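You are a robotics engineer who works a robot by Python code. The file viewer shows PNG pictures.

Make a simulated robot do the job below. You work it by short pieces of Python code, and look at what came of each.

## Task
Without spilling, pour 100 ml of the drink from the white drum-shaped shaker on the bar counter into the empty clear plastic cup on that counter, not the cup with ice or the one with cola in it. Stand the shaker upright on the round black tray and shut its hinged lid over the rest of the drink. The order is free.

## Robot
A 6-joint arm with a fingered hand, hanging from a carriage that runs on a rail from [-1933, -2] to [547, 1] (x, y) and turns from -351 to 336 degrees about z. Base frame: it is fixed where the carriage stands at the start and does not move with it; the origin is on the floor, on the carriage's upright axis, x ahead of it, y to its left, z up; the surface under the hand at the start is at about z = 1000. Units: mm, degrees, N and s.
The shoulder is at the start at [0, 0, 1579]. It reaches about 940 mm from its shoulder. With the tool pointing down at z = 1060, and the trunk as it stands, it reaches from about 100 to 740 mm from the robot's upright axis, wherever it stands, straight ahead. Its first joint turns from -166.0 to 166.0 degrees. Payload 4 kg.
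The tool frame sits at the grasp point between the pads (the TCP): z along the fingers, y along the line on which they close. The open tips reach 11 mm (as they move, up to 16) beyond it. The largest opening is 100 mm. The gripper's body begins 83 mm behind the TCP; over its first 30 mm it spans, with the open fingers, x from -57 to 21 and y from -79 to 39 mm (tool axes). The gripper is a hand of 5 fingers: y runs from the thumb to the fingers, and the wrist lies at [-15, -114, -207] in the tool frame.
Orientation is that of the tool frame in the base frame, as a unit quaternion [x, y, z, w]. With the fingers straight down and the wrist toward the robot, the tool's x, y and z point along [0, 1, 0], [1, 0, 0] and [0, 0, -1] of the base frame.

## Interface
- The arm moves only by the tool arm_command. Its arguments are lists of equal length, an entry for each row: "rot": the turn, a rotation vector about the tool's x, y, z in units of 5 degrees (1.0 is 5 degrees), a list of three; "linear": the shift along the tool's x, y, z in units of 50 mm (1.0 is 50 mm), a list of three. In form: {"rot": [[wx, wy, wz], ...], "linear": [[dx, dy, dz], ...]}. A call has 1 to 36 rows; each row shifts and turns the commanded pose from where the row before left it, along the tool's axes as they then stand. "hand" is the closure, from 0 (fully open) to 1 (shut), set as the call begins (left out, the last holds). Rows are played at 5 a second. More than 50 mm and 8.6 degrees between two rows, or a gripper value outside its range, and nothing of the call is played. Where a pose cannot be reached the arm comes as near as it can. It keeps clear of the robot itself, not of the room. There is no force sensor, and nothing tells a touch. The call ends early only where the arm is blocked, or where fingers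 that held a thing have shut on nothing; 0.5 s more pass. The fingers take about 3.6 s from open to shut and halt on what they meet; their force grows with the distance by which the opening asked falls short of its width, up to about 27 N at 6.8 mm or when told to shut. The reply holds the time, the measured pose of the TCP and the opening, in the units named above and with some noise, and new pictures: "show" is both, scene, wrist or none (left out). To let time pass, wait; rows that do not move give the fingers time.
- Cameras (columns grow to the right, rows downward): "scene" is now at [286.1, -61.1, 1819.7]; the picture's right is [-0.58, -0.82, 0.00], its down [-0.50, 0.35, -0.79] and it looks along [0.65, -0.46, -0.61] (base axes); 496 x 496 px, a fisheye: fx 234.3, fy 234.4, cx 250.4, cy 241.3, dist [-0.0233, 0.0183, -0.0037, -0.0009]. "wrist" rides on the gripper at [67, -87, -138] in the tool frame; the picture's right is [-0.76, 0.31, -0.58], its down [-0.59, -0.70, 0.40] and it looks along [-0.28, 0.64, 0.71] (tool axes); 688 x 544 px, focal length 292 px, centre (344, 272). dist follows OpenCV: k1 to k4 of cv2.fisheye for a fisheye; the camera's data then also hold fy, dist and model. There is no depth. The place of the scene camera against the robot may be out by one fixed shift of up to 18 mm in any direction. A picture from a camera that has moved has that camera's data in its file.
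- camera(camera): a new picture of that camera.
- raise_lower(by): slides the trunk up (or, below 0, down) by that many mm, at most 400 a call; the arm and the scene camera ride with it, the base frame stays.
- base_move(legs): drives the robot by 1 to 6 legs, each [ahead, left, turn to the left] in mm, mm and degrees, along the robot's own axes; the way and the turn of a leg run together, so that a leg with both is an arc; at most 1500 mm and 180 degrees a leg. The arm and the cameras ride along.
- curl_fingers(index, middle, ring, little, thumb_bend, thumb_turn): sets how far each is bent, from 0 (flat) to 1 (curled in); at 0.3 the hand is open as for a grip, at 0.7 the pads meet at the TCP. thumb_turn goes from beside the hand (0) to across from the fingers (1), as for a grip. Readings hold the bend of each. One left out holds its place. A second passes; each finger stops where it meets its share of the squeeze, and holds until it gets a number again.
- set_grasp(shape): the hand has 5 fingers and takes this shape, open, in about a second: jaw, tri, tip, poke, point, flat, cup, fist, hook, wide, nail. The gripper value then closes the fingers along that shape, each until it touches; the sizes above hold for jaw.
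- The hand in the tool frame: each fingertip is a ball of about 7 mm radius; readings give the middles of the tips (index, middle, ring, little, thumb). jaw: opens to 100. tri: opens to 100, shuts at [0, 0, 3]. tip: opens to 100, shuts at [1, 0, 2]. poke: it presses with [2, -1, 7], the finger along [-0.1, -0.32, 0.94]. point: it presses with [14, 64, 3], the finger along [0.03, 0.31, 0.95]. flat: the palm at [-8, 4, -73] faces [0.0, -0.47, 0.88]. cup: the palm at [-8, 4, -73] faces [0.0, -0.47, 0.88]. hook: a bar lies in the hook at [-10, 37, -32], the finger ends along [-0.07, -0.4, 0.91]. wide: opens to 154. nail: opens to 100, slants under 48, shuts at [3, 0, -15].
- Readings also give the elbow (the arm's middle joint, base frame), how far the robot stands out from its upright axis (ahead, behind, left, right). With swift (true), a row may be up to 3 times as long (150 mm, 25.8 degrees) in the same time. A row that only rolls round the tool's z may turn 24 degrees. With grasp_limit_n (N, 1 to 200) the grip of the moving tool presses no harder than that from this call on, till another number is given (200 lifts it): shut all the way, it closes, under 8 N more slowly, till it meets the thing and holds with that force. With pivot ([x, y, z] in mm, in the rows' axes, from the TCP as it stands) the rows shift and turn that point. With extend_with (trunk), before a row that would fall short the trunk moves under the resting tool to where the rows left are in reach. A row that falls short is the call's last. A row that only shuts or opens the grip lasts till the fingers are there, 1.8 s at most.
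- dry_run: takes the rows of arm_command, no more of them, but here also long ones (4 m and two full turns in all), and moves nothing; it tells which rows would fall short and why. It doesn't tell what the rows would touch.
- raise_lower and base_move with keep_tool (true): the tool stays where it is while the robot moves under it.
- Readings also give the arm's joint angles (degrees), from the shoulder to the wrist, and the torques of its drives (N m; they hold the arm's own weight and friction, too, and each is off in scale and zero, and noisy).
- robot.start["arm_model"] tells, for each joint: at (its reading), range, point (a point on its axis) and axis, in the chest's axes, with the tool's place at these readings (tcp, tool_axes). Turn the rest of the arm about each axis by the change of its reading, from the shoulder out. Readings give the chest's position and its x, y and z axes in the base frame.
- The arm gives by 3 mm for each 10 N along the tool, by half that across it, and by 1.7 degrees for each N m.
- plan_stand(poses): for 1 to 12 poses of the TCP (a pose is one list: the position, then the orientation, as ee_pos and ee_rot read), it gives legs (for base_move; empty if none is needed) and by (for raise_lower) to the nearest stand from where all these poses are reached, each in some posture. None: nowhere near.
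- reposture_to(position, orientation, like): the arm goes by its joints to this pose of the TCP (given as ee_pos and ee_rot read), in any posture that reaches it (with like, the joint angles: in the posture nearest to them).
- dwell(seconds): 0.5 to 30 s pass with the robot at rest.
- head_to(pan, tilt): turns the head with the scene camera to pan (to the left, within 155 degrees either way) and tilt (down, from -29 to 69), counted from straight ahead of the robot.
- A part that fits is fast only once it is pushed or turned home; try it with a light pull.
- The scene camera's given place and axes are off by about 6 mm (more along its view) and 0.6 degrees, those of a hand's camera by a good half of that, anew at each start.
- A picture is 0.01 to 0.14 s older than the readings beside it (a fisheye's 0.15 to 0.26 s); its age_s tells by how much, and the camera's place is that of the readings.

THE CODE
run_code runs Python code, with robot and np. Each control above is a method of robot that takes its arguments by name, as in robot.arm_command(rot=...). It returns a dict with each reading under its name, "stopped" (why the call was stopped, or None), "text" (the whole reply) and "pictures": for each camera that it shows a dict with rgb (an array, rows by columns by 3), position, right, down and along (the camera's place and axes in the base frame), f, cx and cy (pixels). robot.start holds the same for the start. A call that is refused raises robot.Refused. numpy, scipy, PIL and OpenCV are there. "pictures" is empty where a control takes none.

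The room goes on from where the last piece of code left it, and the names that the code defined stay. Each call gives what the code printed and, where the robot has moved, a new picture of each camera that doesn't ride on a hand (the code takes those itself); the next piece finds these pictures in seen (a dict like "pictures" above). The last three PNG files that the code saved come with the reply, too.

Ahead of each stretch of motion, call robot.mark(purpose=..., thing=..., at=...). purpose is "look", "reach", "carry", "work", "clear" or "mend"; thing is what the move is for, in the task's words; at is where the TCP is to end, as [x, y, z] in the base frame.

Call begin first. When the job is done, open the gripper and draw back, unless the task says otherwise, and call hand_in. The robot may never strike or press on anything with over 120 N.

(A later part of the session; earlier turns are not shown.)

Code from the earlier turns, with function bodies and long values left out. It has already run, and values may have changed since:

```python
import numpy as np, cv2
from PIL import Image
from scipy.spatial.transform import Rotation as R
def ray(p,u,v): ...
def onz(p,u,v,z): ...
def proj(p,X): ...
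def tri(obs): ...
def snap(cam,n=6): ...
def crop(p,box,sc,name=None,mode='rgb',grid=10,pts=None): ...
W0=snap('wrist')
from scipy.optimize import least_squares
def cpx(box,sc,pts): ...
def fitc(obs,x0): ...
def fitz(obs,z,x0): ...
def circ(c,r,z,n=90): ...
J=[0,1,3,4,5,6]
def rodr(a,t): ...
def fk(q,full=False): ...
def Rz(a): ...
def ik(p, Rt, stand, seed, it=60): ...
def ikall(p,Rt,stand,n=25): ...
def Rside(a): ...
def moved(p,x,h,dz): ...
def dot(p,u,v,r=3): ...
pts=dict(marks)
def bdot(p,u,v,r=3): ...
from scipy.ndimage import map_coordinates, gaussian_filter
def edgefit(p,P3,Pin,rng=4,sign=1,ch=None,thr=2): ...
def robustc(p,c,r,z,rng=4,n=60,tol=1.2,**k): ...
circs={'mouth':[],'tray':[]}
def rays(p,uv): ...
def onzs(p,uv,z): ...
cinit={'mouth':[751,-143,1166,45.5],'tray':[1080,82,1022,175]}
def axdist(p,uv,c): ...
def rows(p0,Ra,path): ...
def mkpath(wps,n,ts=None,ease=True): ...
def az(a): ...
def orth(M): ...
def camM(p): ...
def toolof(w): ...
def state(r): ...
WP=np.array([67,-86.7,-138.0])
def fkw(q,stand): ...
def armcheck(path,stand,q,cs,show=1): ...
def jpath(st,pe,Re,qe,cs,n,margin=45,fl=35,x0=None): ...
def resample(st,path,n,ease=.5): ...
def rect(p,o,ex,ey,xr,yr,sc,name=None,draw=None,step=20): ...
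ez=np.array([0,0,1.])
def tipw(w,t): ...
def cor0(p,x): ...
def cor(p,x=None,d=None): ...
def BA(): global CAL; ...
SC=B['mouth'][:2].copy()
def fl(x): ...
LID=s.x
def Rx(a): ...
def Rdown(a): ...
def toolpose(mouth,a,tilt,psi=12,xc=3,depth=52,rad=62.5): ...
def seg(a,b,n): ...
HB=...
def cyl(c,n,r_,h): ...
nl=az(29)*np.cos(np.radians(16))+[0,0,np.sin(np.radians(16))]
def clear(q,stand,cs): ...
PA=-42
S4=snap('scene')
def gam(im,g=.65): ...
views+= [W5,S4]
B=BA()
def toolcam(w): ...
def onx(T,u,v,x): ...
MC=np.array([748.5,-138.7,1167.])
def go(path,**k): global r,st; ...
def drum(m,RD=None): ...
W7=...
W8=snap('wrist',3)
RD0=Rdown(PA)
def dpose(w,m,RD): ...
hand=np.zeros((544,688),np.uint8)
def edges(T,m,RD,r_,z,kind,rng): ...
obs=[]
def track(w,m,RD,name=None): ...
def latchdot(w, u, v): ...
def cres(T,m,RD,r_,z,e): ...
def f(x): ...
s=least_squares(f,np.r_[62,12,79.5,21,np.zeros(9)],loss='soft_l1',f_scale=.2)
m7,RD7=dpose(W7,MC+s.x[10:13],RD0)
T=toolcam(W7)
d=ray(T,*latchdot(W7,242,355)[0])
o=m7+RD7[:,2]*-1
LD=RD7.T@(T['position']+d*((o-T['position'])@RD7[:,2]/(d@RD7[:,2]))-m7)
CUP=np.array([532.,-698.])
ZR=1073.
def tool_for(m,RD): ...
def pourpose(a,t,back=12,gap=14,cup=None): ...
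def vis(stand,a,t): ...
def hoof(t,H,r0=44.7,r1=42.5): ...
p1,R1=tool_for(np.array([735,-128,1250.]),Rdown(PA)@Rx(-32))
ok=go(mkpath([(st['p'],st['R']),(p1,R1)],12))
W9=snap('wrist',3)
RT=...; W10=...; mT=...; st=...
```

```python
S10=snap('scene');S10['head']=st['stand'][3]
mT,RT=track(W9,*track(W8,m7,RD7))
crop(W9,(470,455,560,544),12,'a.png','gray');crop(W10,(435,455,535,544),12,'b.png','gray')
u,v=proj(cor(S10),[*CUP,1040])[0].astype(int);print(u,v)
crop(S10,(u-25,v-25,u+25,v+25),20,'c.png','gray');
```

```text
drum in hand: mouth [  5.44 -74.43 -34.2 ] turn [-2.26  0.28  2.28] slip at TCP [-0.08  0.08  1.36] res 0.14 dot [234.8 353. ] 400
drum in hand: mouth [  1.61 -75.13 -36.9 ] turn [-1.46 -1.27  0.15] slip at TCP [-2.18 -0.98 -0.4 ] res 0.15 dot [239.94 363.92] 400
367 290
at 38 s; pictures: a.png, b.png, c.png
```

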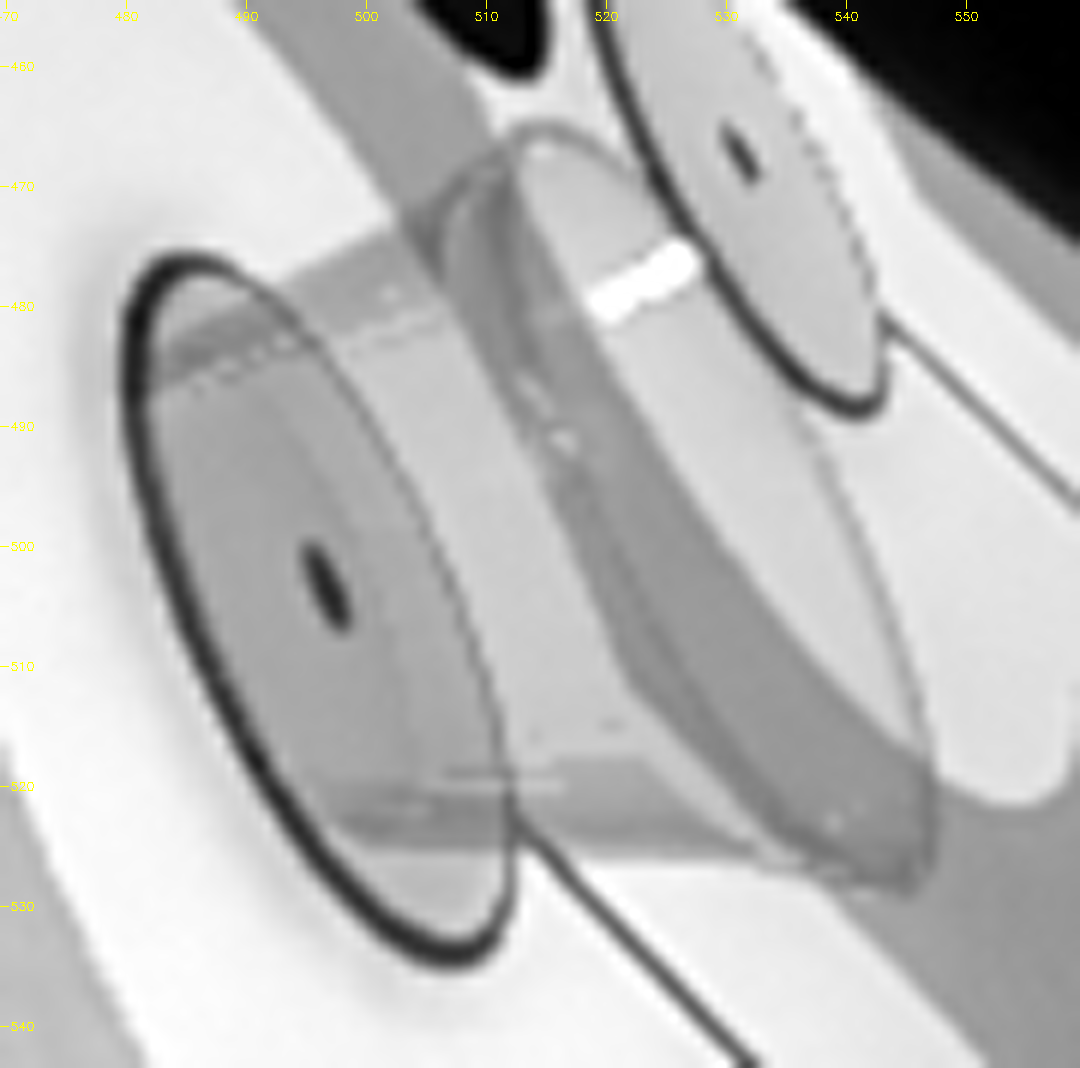

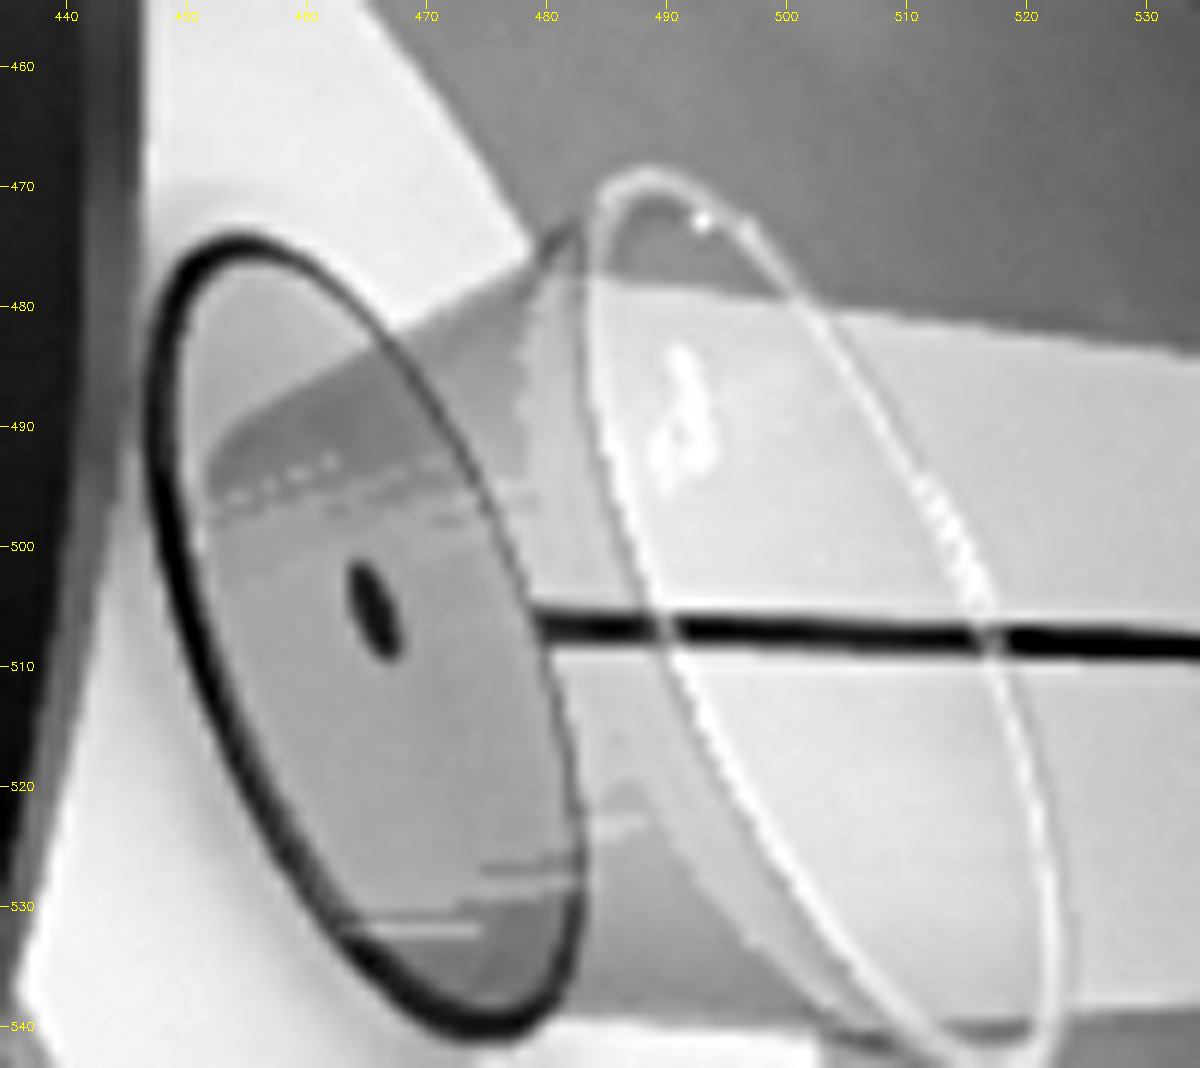

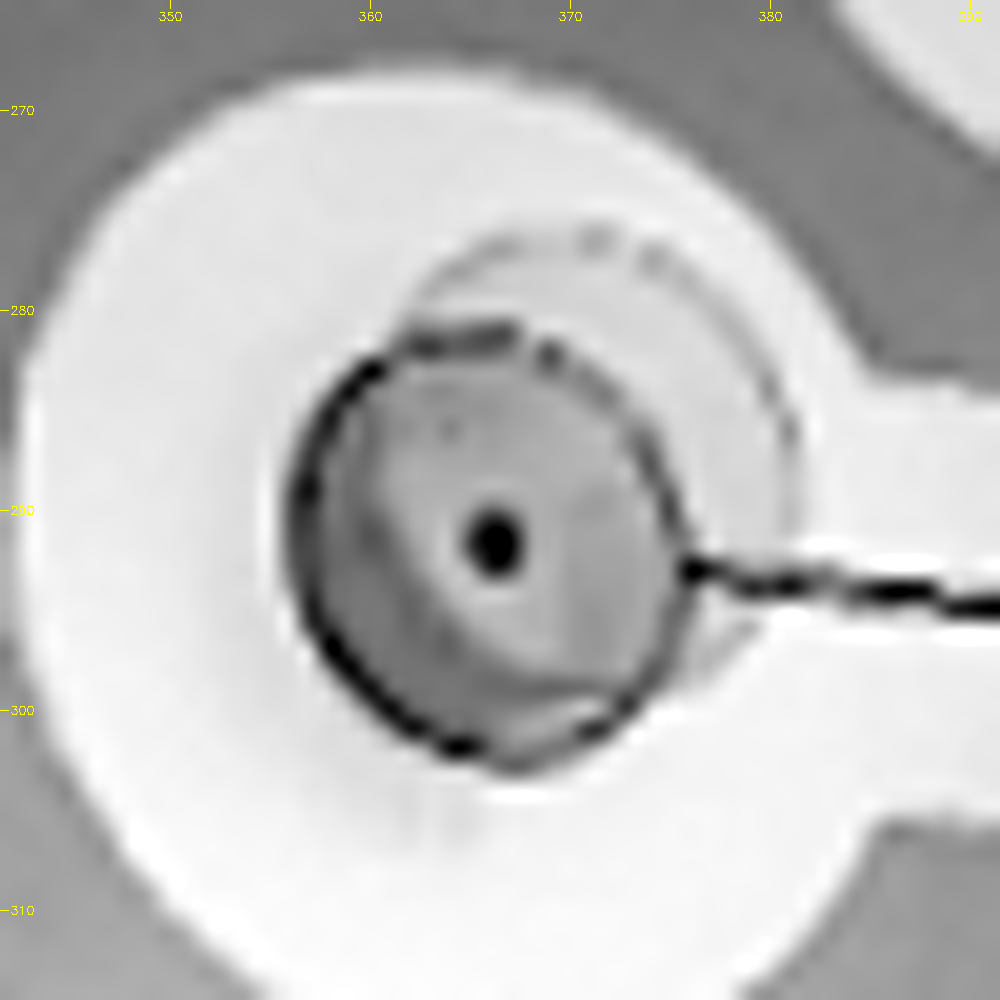

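```python
b9=(470,455);b10=(435,455);bs10=(342,265)
pts['m4']=pts['m4']+[dot(S4,*proj(cor(S4),B['m4'])[0],2),dot(S10,366.3,291.7,2),(W9,*cpx(b9,12,[(326,588)])[0]),(W10,*cpx(b10,12,[(375,611)])[0])]
pts['m5']=pts['m5']+[dot(S10,*proj(cor(S10),B['m5'])[0],2),(W9,*cpx(b9,12,[(741,156)])[0]),dot(W10,471.5,405,4)]
for k in('m2','m3'): pts[k]=pts[k]+[dot(S10,*proj(cor(S10),B[k])[0],2)]
pts['qa'].append(bdot(W10,372,221.5,5));pts['qb'].append(bdot(W10,384,211.5,5))
views+=[W9,W10,S10]
circs['rim']=[(W10,cpx(b10,12,[(650,182),(605,215),(594,330),(615,490),(680,690),(780,880),(880,1005),(1050,1000),(1045,850),(1000,660),(900,445),(800,295),(720,207)])),
 (W9,cpx(b9,12,[(545,130),(600,150),(815,440),(880,600),(920,730),(932,830),(900,885),(800,845),(700,720),(620,570),(540,390),(500,230)])),
 (S10,cpx(bs10,20,[(440,278),(510,245),(590,238),(660,262),(730,320),(780,400),(795,480),(750,630),(560,690),(440,630),(375,530)]))]
cinit['rim']=[532,-698,1073,45]
B=BA();print({k:B[k] for k in('mouth','tray','m4','rim')})
CUP=B['rim'][:2].copy();ZR=B['rim'][2];Z0=B['z']
print(axdist(cor(W10),cpx(b10,12,[(260,408),(330,362),(440,308),(500,275),(600,1018),(700,1026),(800,1035)]),CUP)-[0,Z0])
print(axdist(cor(W9),cpx(b9,12,[(200,325),(320,262),(380,230),(400,849),(480,852),(620,858),(720,862)]),CUP)-[0,Z0])
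print('base',np.linalg.norm(onzs(cor(W10),cpx(b10,12,[(225,432),(206,470),(206,540)]),Z0)[:,:2]-CUP,axis=1))
print('ice base',fitz([(cor(W0),cpx((120,350),8,[(378,500),(400,420),(480,345),(560,328),(400,600),(460,655),(530,667),(620,640),(700,560),(722,450)]))],Z0+2,[545,335,30]))
P=np.vstack([circ(CUP,B['rim'][3],ZR),circ(CUP,29,Z0)])
crop(W10,(435,455,535,544),12,'b.png','gray',pts=proj(cor(W10),P));
```

```text
cost 89.54682420054077 CAL [-0.68 -0.37  0.07  3.1  -4.4   5.71  0.02 -0.37 -0.09 -0.76 -1.58 -2.04 -0.73  2.33  0.36] z 1004.6632194747233 R 81.30667087271195
[ 0.31 -0.11  0.09 -0.01  0.    0.04]
[-0.45  0.19 -0.1  -0.    0.03  0.03]
[ 0.09 -0.57  0.78 -0.12  0.02 -0.08]
[-0.93  1.74  0.94  0.15  0.1   0.37]
[-2.27 -2.56 -0.56 -0.01  0.08 -0.09]
[ 1.47 -1.07 -1.75 -0.08 -0.07 -0.07]
[ 0.17  0.12 -0.39  0.02 -0.01  0.01]
[-0.19 -0.4  -0.91  0.1  -0.01 -0.02]
[ 2.29 -0.12 -1.03  0.07 -0.04  0.15]
[-0.4  -0.09 -0.03 -0.01  0.03 -0.04]
{'mouth': array([ 750.88, -138.92, 1166.62,   45.43]), 'tray': array([1084.75,   92.  , 1011.33,  178.7 ]), 'm4': array([ 522.63, -710.39, 1004.79]), 'rim': array([ 530.7 , -692.98, 1077.75,   44.91])}
[[32.4   4.79]
 [35.3  18.3 ]
 [37.83 37.9 ]
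 [39.54 48.56]
 [34.93 23.72]
 [37.03 36.93]
 [39.14 49.65]]
[[32.53  6.71]
 [36.26 30.6 ]
 [38.15 42.29]
 [32.6   5.08]
 [34.43 17.13]
 [37.58 37.4 ]
 [39.71 51.33]]
base [31.01 29.76 26.9 ]
ice base (array([545.09, 339.84,  31.22]), array([-0.3,  1.3,  0.9, -1.3, -1. , -0.4,  0. ,  0.6,  0.7, -0.6]))
at 38 s; pictures: b.png
```

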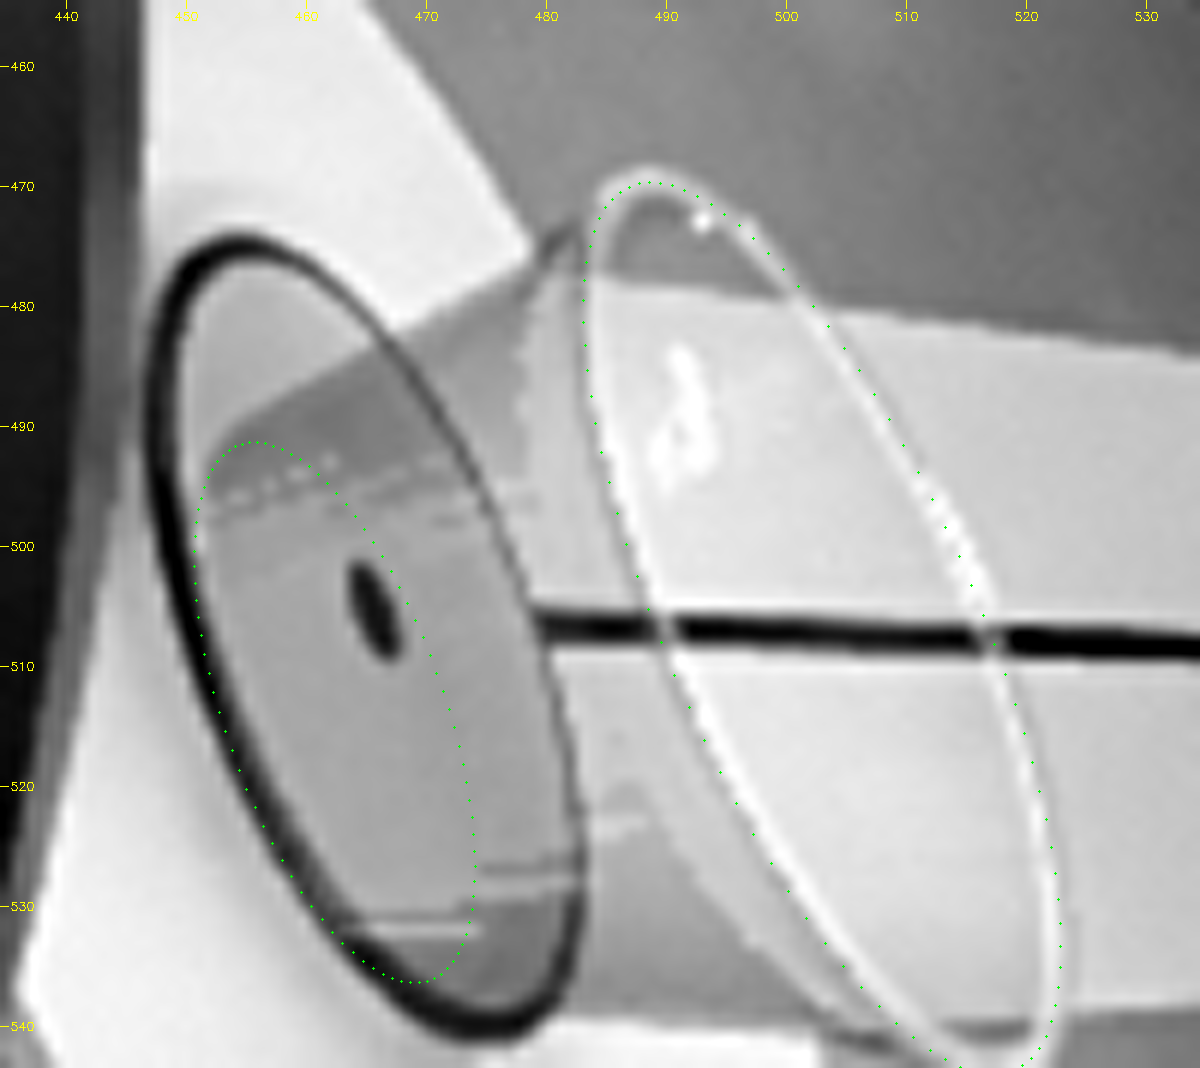

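```python
for dz in (0,-100,-200,-295): print(dz,ik(st['p'],st['R'],st['stand']+[0,0,dz,0],st['q']))
hd=RD0.T@az(208); fd=RD0.T@az(119)
DP=np.vstack([circ((0,0),81.5,z,36) for z in np.linspace(22,163,15)]+[circ((0,0),54.5,0,24),fd*112+[0,0,157],RD0.T@az(127)*112+[0,0,157]])
e1=np.cross(nl,ez);e1/=np.linalg.norm(e1);e2=np.cross(nl,e1)
DP=np.vstack([DP]+[(LID[:3]-k*nl+55*(np.cos(t)*e1+np.sin(t)*e2)-[*SC,1165])@RD0 for k in (0,24) for t in np.linspace(0,6.28,24)])
def dclear(p,Rm):
    X=(DP@RT.T+mT)@Rm.T+p; return round(X[:,2].min()-Z0,1),round(cyl([*CUP,ZR-40],ez,46.5,82)(X).min(),1)
for t,g in [(60,30),(66,22),(72,16),(76,14),(82,13)]:
    p,Rm=pourpose(-48,t,8,g);print(t,p,dclear(p,Rm),ikall(p,Rm,st['stand']+[0,0,-295,0],5))
pm,Rmid=tool_for(np.array([690,-575,1225.]),Rdown(-58)@Rx(-52))
for dz in (0,-150,-295): print(dz,ik(pm,Rmid,st['stand']+[0,0,dz,0],st['q']),dclear(pm,Rmid))
```

```text
0 (array([-23.42,  25.44,   0.  ,  91.72,  59.23, -53.59, -29.85]), np.float64(0.017860886976946443))
-100 (array([-24.73,  37.47,   0.  ,  96.52,  84.  , -58.21, -59.03]), np.float64(3.0345277674089197))
-200 (array([-26.6 ,  53.4 ,   0.  ,  96.28,  84.  , -54.75, -87.05]), np.float64(125.6754541435852))
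-295 (array([ -29.33,   69.07,    0.  ,   92.01,   84.  ,  -47.52, -101.71]), np.float64(203.3101805269707))
60 [ 602.69 -774.66 1222.31] (np.float64(14.5), np.float64(9.5)) [array([ 46.64,  62.61,   0.  ,  53.03, -62.65, -19.2 ,  23.55])]
66 [ 597.54 -768.94 1223.39] (np.float64(17.0), np.float64(8.2)) [array([ 47.52,  58.79,   0.  ,  56.61, -61.06, -13.2 ,  22.78])]
72 [ 591.7  -762.46 1225.12] (np.float64(22.3), np.float64(7.7)) [array([ 48.3 ,  55.45,   0.  ,  59.04, -59.42,  -6.89,  21.68])]
76 [ 587.46 -757.75 1227.48] (np.float64(28.3), np.float64(7.9)) [array([ 48.75,  53.55,   0.  ,  60.15, -58.37,  -2.58,  20.93])]
82 [ 580.63 -750.17 1231.77] (np.float64(39.7), np.float64(9.8)) [array([ 49.32,  51.09,   0.  ,  61.11, -56.9 ,   4.07,  19.73])]
0 (array([ 27.9 ,  19.48,   0.  ,  85.76, -31.78, -27.43,   9.12]), np.float64(0.0011167980615795128)) (np.float64(37.0), np.float64(99.9))
-150 (array([ 29.66,  29.21,   0.  , 100.37, -45.4 , -46.16,  28.82]), np.float64(0.00033755163008691104)) (np.float64(37.0), np.float64(99.9))
-295 (array([ 31.87,  48.54,   0.  , 102.27, -70.82, -56.23,  59.2 ]), np.float64(0.0011500547474612532)) (np.float64(37.0), np.float64(99.9))
at 38 s; pictures: none, as the robot has not moved
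```

```python
pm,Rmid=tool_for(np.array([650,-615,1232.]),Rdown(-56)@Rx(-53))
print([ik(pm,Rmid,st['stand']+[0,0,dz,0],st['q']) for dz in (0,-295)])
path=mkpath([(st['p'],st['R']),(pm,Rmid)],18);print([dclear(*x) for x in path[::3]],dclear(pm,Rmid))
if go(path):
    r=robot.raise_lower(by=-295,keep_tool=True);print(r['stopped'])
    ha=np.array(r['chest position'])+200*az(r['robot x, y, heading'][2]);pan=np.degrees(np.arctan2(*(CUP-ha[:2])[::-1]))-r['robot x, y, heading'][2]
    r=robot.head_to(pan=float(pan),tilt=42);print(r['text']);st=state(r)
    W11=snap('wrist',3);S11=snap('scene');S11['head']=st['stand'][3]
    track(W11,mT,RT,'a.png')
    X=(DP@RT.T+mT)@st['R'].T+st['p']
    crop(S11,(110,110,330,310),5,'b.png','st',grid=20,pts=proj(cor(S11),np.vstack([X[:36],X[14*36:],circ(CUP,45,ZR,30)])))
```

```text
[(array([ 34.18,  26.53,   0.  ,  75.79, -39.61, -22.92,   8.93]), np.float64(0.00011229714192843047)), (array([ 36.77,  52.36,   0.  ,  92.57, -68.65, -48.13,  52.44]), np.float64(0.0003939009832086387))]
[(np.float64(55.9), np.float64(324.5)), (np.float64(53.8), np.float64(295.3)), (np.float64(50.0), np.float64(235.4)), (np.float64(46.5), np.float64(160.6)), (np.float64(45.1), np.float64(102.9)), (np.float64(45.0), np.float64(75.9))] (np.float64(45.0), np.float64(68.7))
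stopped None pos [ 696.05 -682.75 1251.31] err [ 1.51  0.36 -0.34] [-0.33 -0.12 -0.42] q [ 33.8  26.7  75.8 -39.5 -23.4   9.5] tau [1.37, 20.19, 0.27, 11.9, 0.85, 2.92, 0.17] open 22.5
None
time_s: 49.1
ee_pos: [695.0, -683.4, 1252.8]
ee_rot: [0.898, 0.279, 0.108, 0.322]
opening: 22.4
shape: wide
bend: [0.62, 0.61, 0.67, 0.65, 0.55, 1.0]
fingertips: [[5.7, 18.1, 4.6], [-11.6, 17.6, 4.1], [-28.0, 11.9, -0.5], [-42.2, 14.9, -10.3], [0.1, -29.3, 2.8]]
joint angles: [36.5, 52.5, 0.0, 92.2, -68.7, -47.8, 52.2]
joint torques: [1.24, 22.13, 0.29, 7.7, 4.03, 1.78, 0.16]
elbow: [501.2, -313.2, 1133.9]
trunk travel left (down, up): [-282.0, 318.0]
robot x, y, heading: [527.3, 1.7, -58.2]
stands out: [696.0, 100.0, 99.0, 359.0]
chest position: [529.3, 1.5, 1330.6]
chest axes: [[0.5223, -0.8528, -0.0007], [0.8528, 0.5223, 0.0002], [0.0002, -0.0008, 1.0]]
head pan, tilt: [-42.9, 42.1]
drum in hand: mouth [  3.57 -76.36 -43.43] turn [ 1.35 -3.88  0.7 ] slip at TCP [-2.74 -4.13 -3.57] res 0.27 dot [237.64 362.14] 400
at 49 s; pictures: scene, a.png, b.png
```

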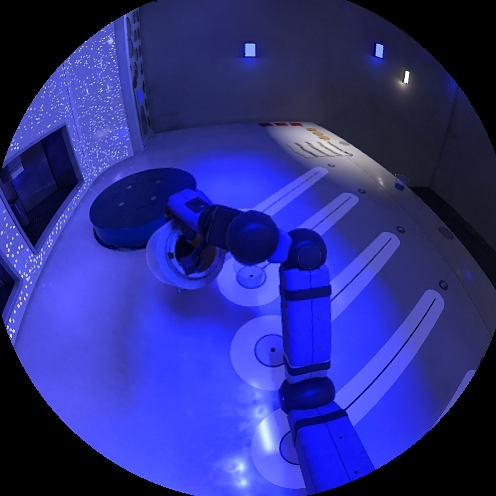

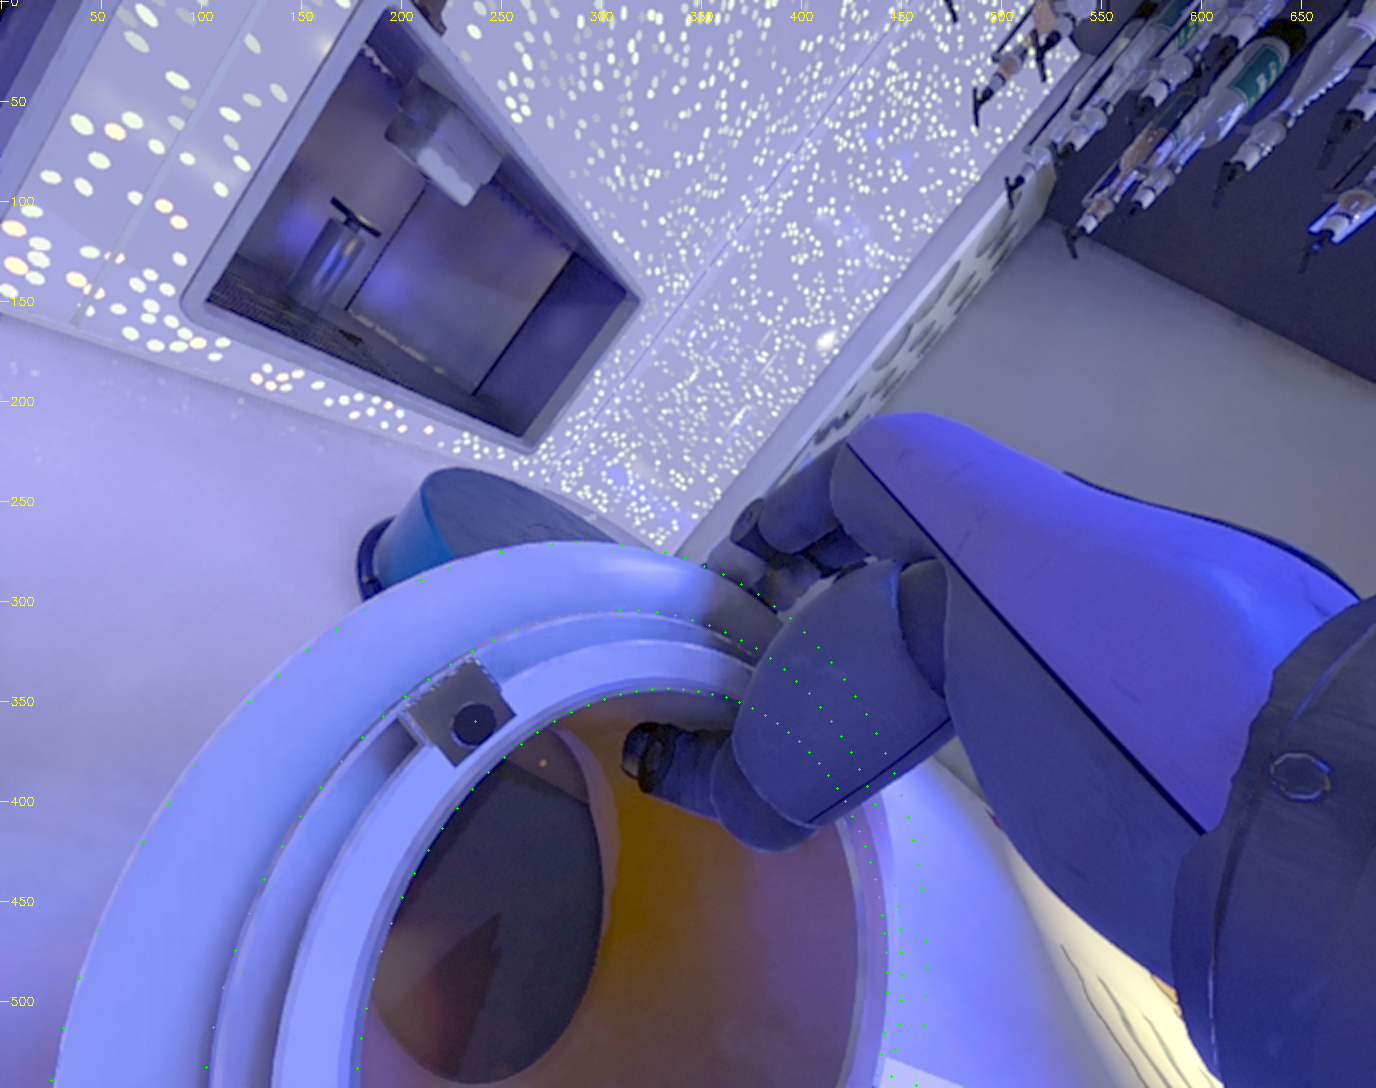

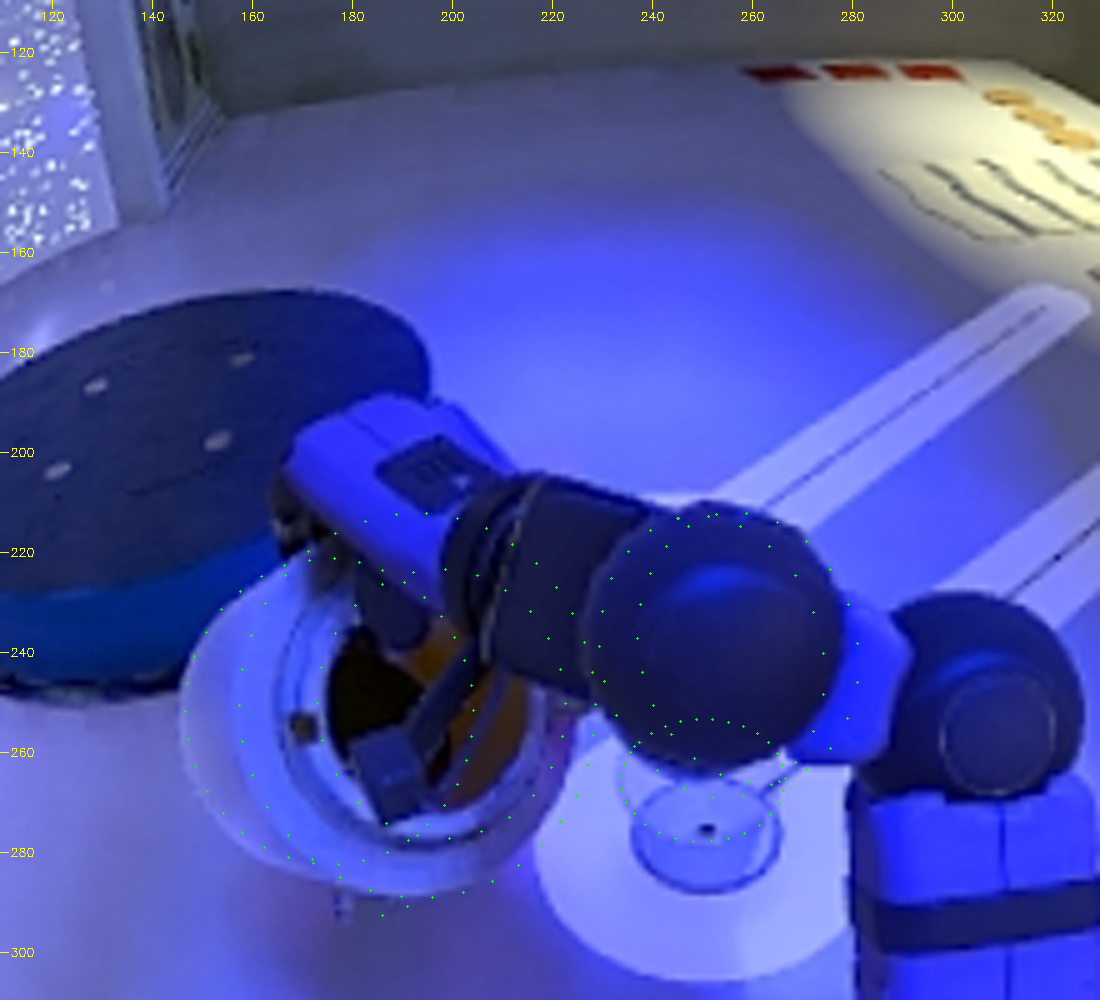

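```python
def edges2(T,m,RD,r_,z,kind,rng):
    P=circ((0,0),r_,z,160)@RD.T+m; a=proj(T,P); t=np.roll(a,-1,0)-np.roll(a,1,0); n=np.c_[t[:,1],-t[:,0]]; n/=np.linalg.norm(n,axis=1)[:,None]
    n*=np.sign(((a-proj(T,m+RD[:,2]*z))*n).sum(1))[:,None]; g=gaussian_filter(T['rgbf'],(.7,.7,0)); s=np.arange(-rng,rng+.01,.2); out=[]
    for x,nn in zip(a,n):
        q=x+s[:,None]*nn
        if q.min()<1 or q[:,0].max()>686 or q[:,1].max()>542 or hand[q[:,1].astype(int),q[:,0].astype(int)].any(): continue
        if kind=='sh' and x[0]>350: continue
        if kind=='up' and x[0]>300: continue
        if kind=='nk' and (195<x[0]<275): continue
        d=np.array([np.gradient(map_coordinates(g[...,c],[q[:,1],q[:,0]],order=1),.2) for c in range(3)]); d=d[2] if kind=='up' else np.linalg.norm(d,axis=0); i=d.argmax()
        if 1<i<len(s)-2 and d[i]>1.5: out.append(q[i])
    return np.array(out)
T=toolcam(W7);DM2=[]
for r_,z,k in [(45.3,0,'up'),(54.5,0,'nk'),(80.5,22.9,'sh')]:
    e=edges2(T,m7,RD7,r_,z,k,4);rs=cres(T,m7,RD7,r_,z,e);print(k,len(e),np.percentile(rs,[10,50,90]));DM2.append([r_+np.median(rs)*.8,z,k])
def track(w,m,RD,name=None):
    T=toolcam(w);ld,ar=latchdot(w,*proj(T,m+RD@LD)[0])
    if ar:
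        du=ld-proj(T,m+RD@LD)[0]; m=m+(du[0]*T['right']+du[1]*T['down'])*((m+RD@LD-T['position'])@T['along'])/T['f']
    for rng in (6,4,3):
        E=[edges2(T,m,RD,*c,rng) for c in DM2]
        def f(x):
            R2=R.from_rotvec(np.radians(x[3:])).as_matrix(); m2=R2@m+x[:3]; R2=R2@RD
            return np.r_[np.concatenate([cres(T,m2,R2,c[0],c[1],e) for c,e in zip(DM2,E) if len(e)]),(proj(T,m2+R2@LD)[0]-ld)*(.5 if ar else 0),x*.1]
        s=least_squares(f,np.zeros(6),loss='cauchy',f_scale=.25);R2=R.from_rotvec(np.radians(s.x[3:])).as_matrix();m=R2@m+s.x[:3];RD=R2@RD
    dR=RD@RD7.T;print('drum in hand: mouth',m,'turn',np.degrees(R.from_matrix(dR).as_rotvec()),'slip at TCP',m-dR@m7,'res %.2f'%np.median(abs(s.fun)),'dot',ld,ar,'tilt %.2f'%np.degrees(np.arccos(-(toolof(w)[1]@RD)[2,2])))
    if name: Image.fromarray(gam(crop(w,(0,244,480,544),3,None,'st',grid=20,pts=proj(T,np.vstack([circ((0,0),c[0],c[1]) for c in DM2]+[LD])@RD.T+m)))).save(name)
    return m,RD
po={}
po[7]=track(W7,m7,RD7);po[8]=track(W8,*track(W8,*po[7]));po[9]=track(W9,*track(W9,*po[7]));po[10]=track(W10,*po[9]);po[11]=track(W11,*po[10],'a.png')
def oncyl(w,pose,uv,r0=44.7,k=.0145):
    T=toolcam(w);m,RD=pose;o=RD.T@(T['position']-m);d=rays(T,uv)@RD
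    a=(d[:,:2]**2).sum(1)-(k*d[:,2])**2;b=d[:,:2]@o[:2]+(r0-k*o[2])*k*d[:,2];c=o[:2]@o[:2]-(r0-k*o[2])**2
    t=(-b+np.sqrt(np.maximum(b*b-a*c,0)))/a;X=o+d*t[:,None];up=(toolof(w)[1]@RD)[2];return X,X@up
X,h=oncyl(W11,po[11],cpx((0,0),2,[(560,737),(578,770),(589,806),(600,860),(603,920),(590,990),(555,1048),(500,1080)]));print(np.c_[X,h])
a=dict(W11);a['rgbf']=np.clip(W11['rgbf'],0,[70,60,130]);crop(a,(170,340,340,544),6,'b.png','st')
mT,RT=po[11]
for t in (72,80):
    p,Rm=pourpose(-48,t,8,15);print(proj(cor(S11),[p+Rm@WP,p+Rm@mT,[*CUP,Z0+30]]))
print(proj(cor(S11),st['p']+st['R']@WP),proj(cor(S11),B['m4']),dot(S11,250.7,275.2,2)[1:])
```

```text
up 36 [-0.47 -0.38 -0.28]
nk 54 [-0.91 -0.44  0.75]
sh 48 [-0.63  0.09  0.32]
drum in hand: mouth [  2.74 -73.14 -38.4 ] turn [ 0.46  0.21 -0.13] slip at TCP [ 0.29 -0.23  0.65] res 0.12 dot [242.28 355.46] 400 tilt 0.52
drum in hand: mouth [  5.55 -74.97 -35.56] turn [-2.07 -0.44  2.64] slip at TCP [-0.89 -0.63  0.19] res 0.23 dot [234.88 352.86] 400 tilt 2.40
drum in hand: mouth [  5.55 -74.97 -35.57] turn [-2.06 -0.44  2.59] slip at TCP [-0.83 -0.63  0.19] res 0.21 dot [234.78 353.01] 400 tilt 2.39
drum in hand: mouth [  1.67 -74.7  -35.31] turn [-1.32  0.35 -0.17] slip at TCP [-0.66 -0.61  1.47] res 0.12 dot [240.08 363.86] 400 tilt 30.82
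drum in hand: mouth [  1.67 -74.7  -35.32] turn [-1.28  0.33 -0.18] slip at TCP [-0.65 -0.64  1.5 ] res 0.13 dot [240.02 364.  ] 400 tilt 30.78
drum in hand: mouth [  2.19 -75.72 -38.91] turn [-0.36 -1.32 -0.32] slip at TCP [-1.04 -2.25 -0.99] res 0.26 dot [240.16 364.45] 400 tilt 29.94
drum in hand: mouth [  2.99 -74.69 -37.44] turn [ 0.81 -0.4  -0.07] slip at TCP [ 0.05 -2.02  2.02] res 0.13 dot [237.57 362.11] 400 tilt 50.87
[[ -6.42  42.17 141.13 -56.41]
 [-23.02  35.76 149.72 -66.9 ]
 [-33.96  25.65 147.54 -73.43]
 [-41.62   9.97 131.43 -75.48]
 [-42.71  -5.72 110.73 -74.59]
 [-37.63 -21.61  89.94 -73.77]
 [-27.55 -33.79  76.23 -74.49]
 [-13.73 -41.49  69.09 -75.87]]
[[259.17 254.22]
 [242.93 234.09]
 [250.27 274.87]]
[[263.17 261.34]
 [244.87 235.45]
 [250.27 274.87]]
[[186.71 262.56]] [[251.82 276.28]] (np.float64(250.89621983540243), np.float64(275.60942948807366))
at 49 s; pictures: a.png, b.png
```

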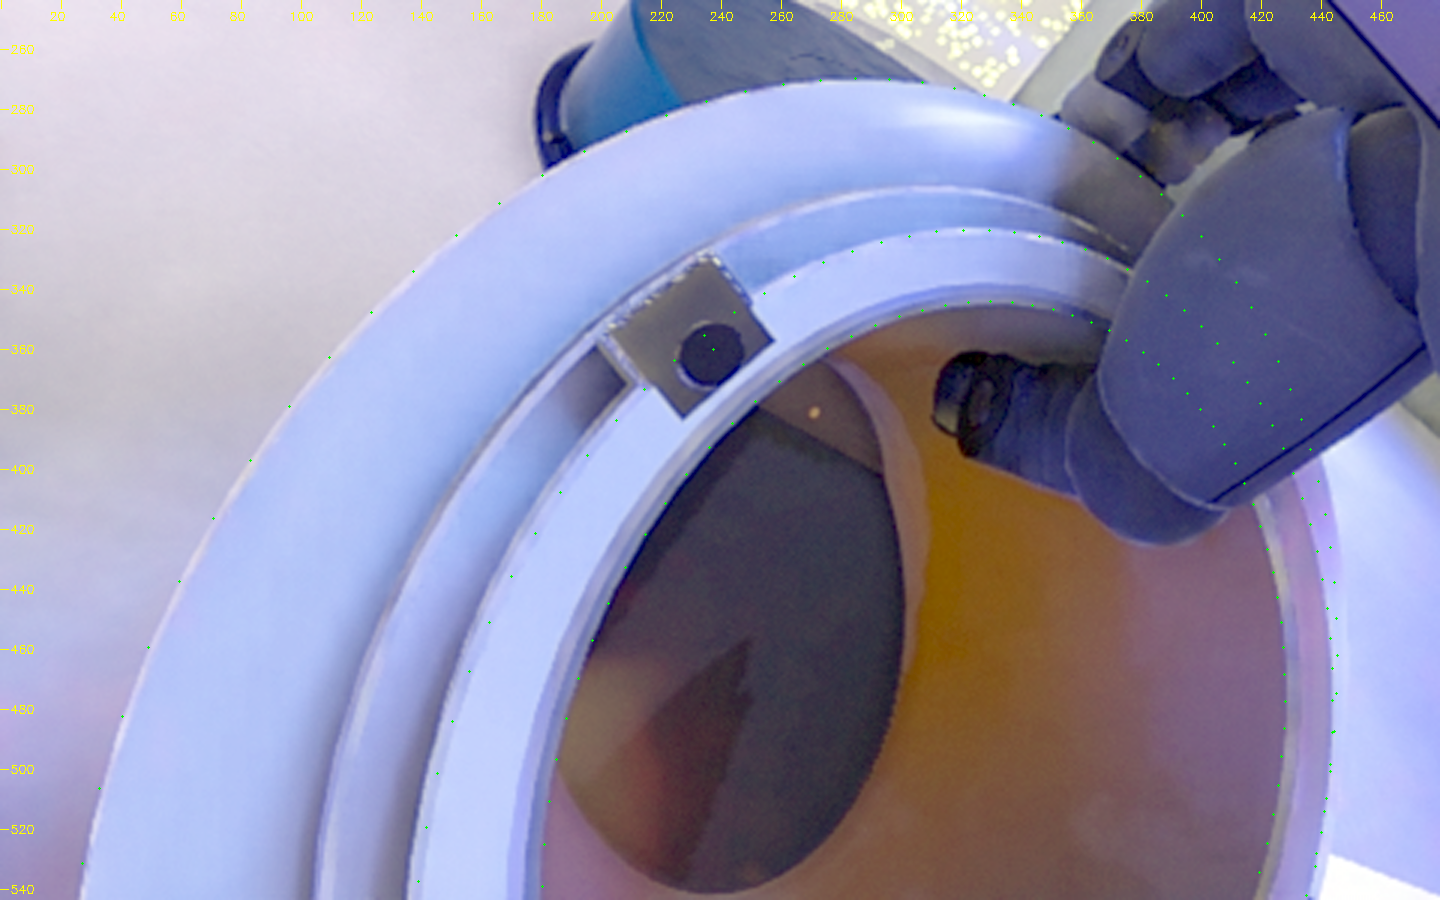

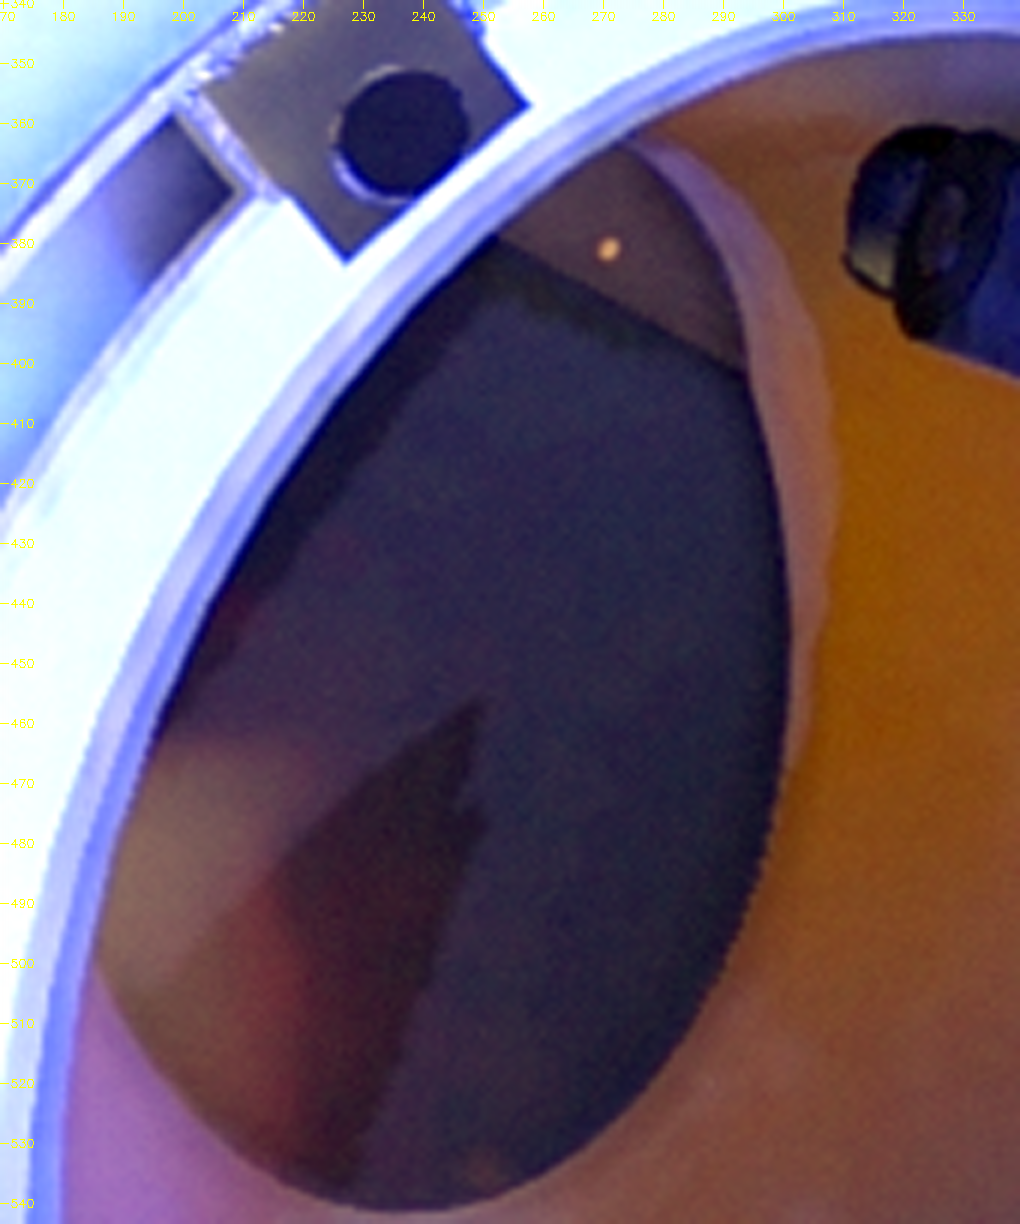

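```python
A=-48
pp,Rp=pourpose(A,67,8,26)
robot.mark(purpose='carry',thing='white drum-shaped shaker',at=pp.round().tolist())
path=mkpath([(st['p'],st['R']),(pp,Rp)],18,ease=.9);print([tuple(map(float,dclear(*x))) for x in path])
def look(n=4):
    global W,S,mT,RT
    W=snap('wrist',n);S=snap('scene',6);S['head']=st['stand'][3]
    mT,RT=track(W,mT,RT,'a.png')
    Rw=st['R']@RT;mw_=st['p']+st['R']@mT;dn=-ez+Rw[:,2]*Rw[2,2];dn/=np.linalg.norm(dn);lip=mw_+45*dn
    print('lip rel cup: back %.1f side %.1f up %.1f'%((lip[:2]-CUP)@az(A)[:2],(lip[:2]-CUP)@az(A+90)[:2],lip[2]-ZR),dclear(st['p'],st['R']))
    crop(S,(180,180,330,320),7,'b.png','st',grid=20,pts=proj(cor(S),np.vstack([circ((0,0),45,0,40)@Rw.T+mw_,circ(CUP,45,ZR,30),seg(lip,lip*[1,1,0]+[0,0,Z0],8)])))
    crop(S,(225,240,280,298),18,'c.png','st',grid=5)
    return W,S
if min(dclear(*x)[1] for x in path)>8 and go(path):
    W12,S12=look();po[12]=(mT,RT);print(r['fingertips'])
```

```text
[(45.3, 69.3), (45.0, 68.2), (44.3, 66.1), (43.1, 62.8), (41.5, 58.1), (39.5, 52.8), (37.2, 45.9), (34.7, 39.2), (32.3, 32.6), (30.0, 26.8), (28.0, 22.2), (26.3, 18.6), (25.0, 16.8), (24.1, 15.2), (23.5, 13.9), (23.1, 13.2), (22.9, 12.9), (22.8, 12.8)]
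stopped None pos [ 594.48 -766.48 1229.94] err [ 0.49  1.88 -1.06] [-0.15  0.17 -0.33] q [ 47.4  56.7  59.5 -59.2 -11.1  23. ] tau [0.71, 24.71, 0.41, 9.43, 2.53, 2.97, 0.18] open 22.0
drum in hand: mouth [  8.14 -71.93 -39.6 ] turn [ 6.12  3.14 -3.28] slip at TCP [11.77 -3.25  6.41] res 0.18 dot [226.27 349.25] 400 tilt 61.56
lip rel cup: back 2.8 side 5.7 up 75.4 (np.float64(16.5), np.float64(8.5))
[[4.9, 18.3, 4.1], [-10.2, 16.6, 4.2], [-28.0, 11.8, 0.3], [-42.2, 14.9, -10.3], [0.6, -29.0, 3.2]]
at 54 s; pictures: scene, a.png, b.png, c.png
```

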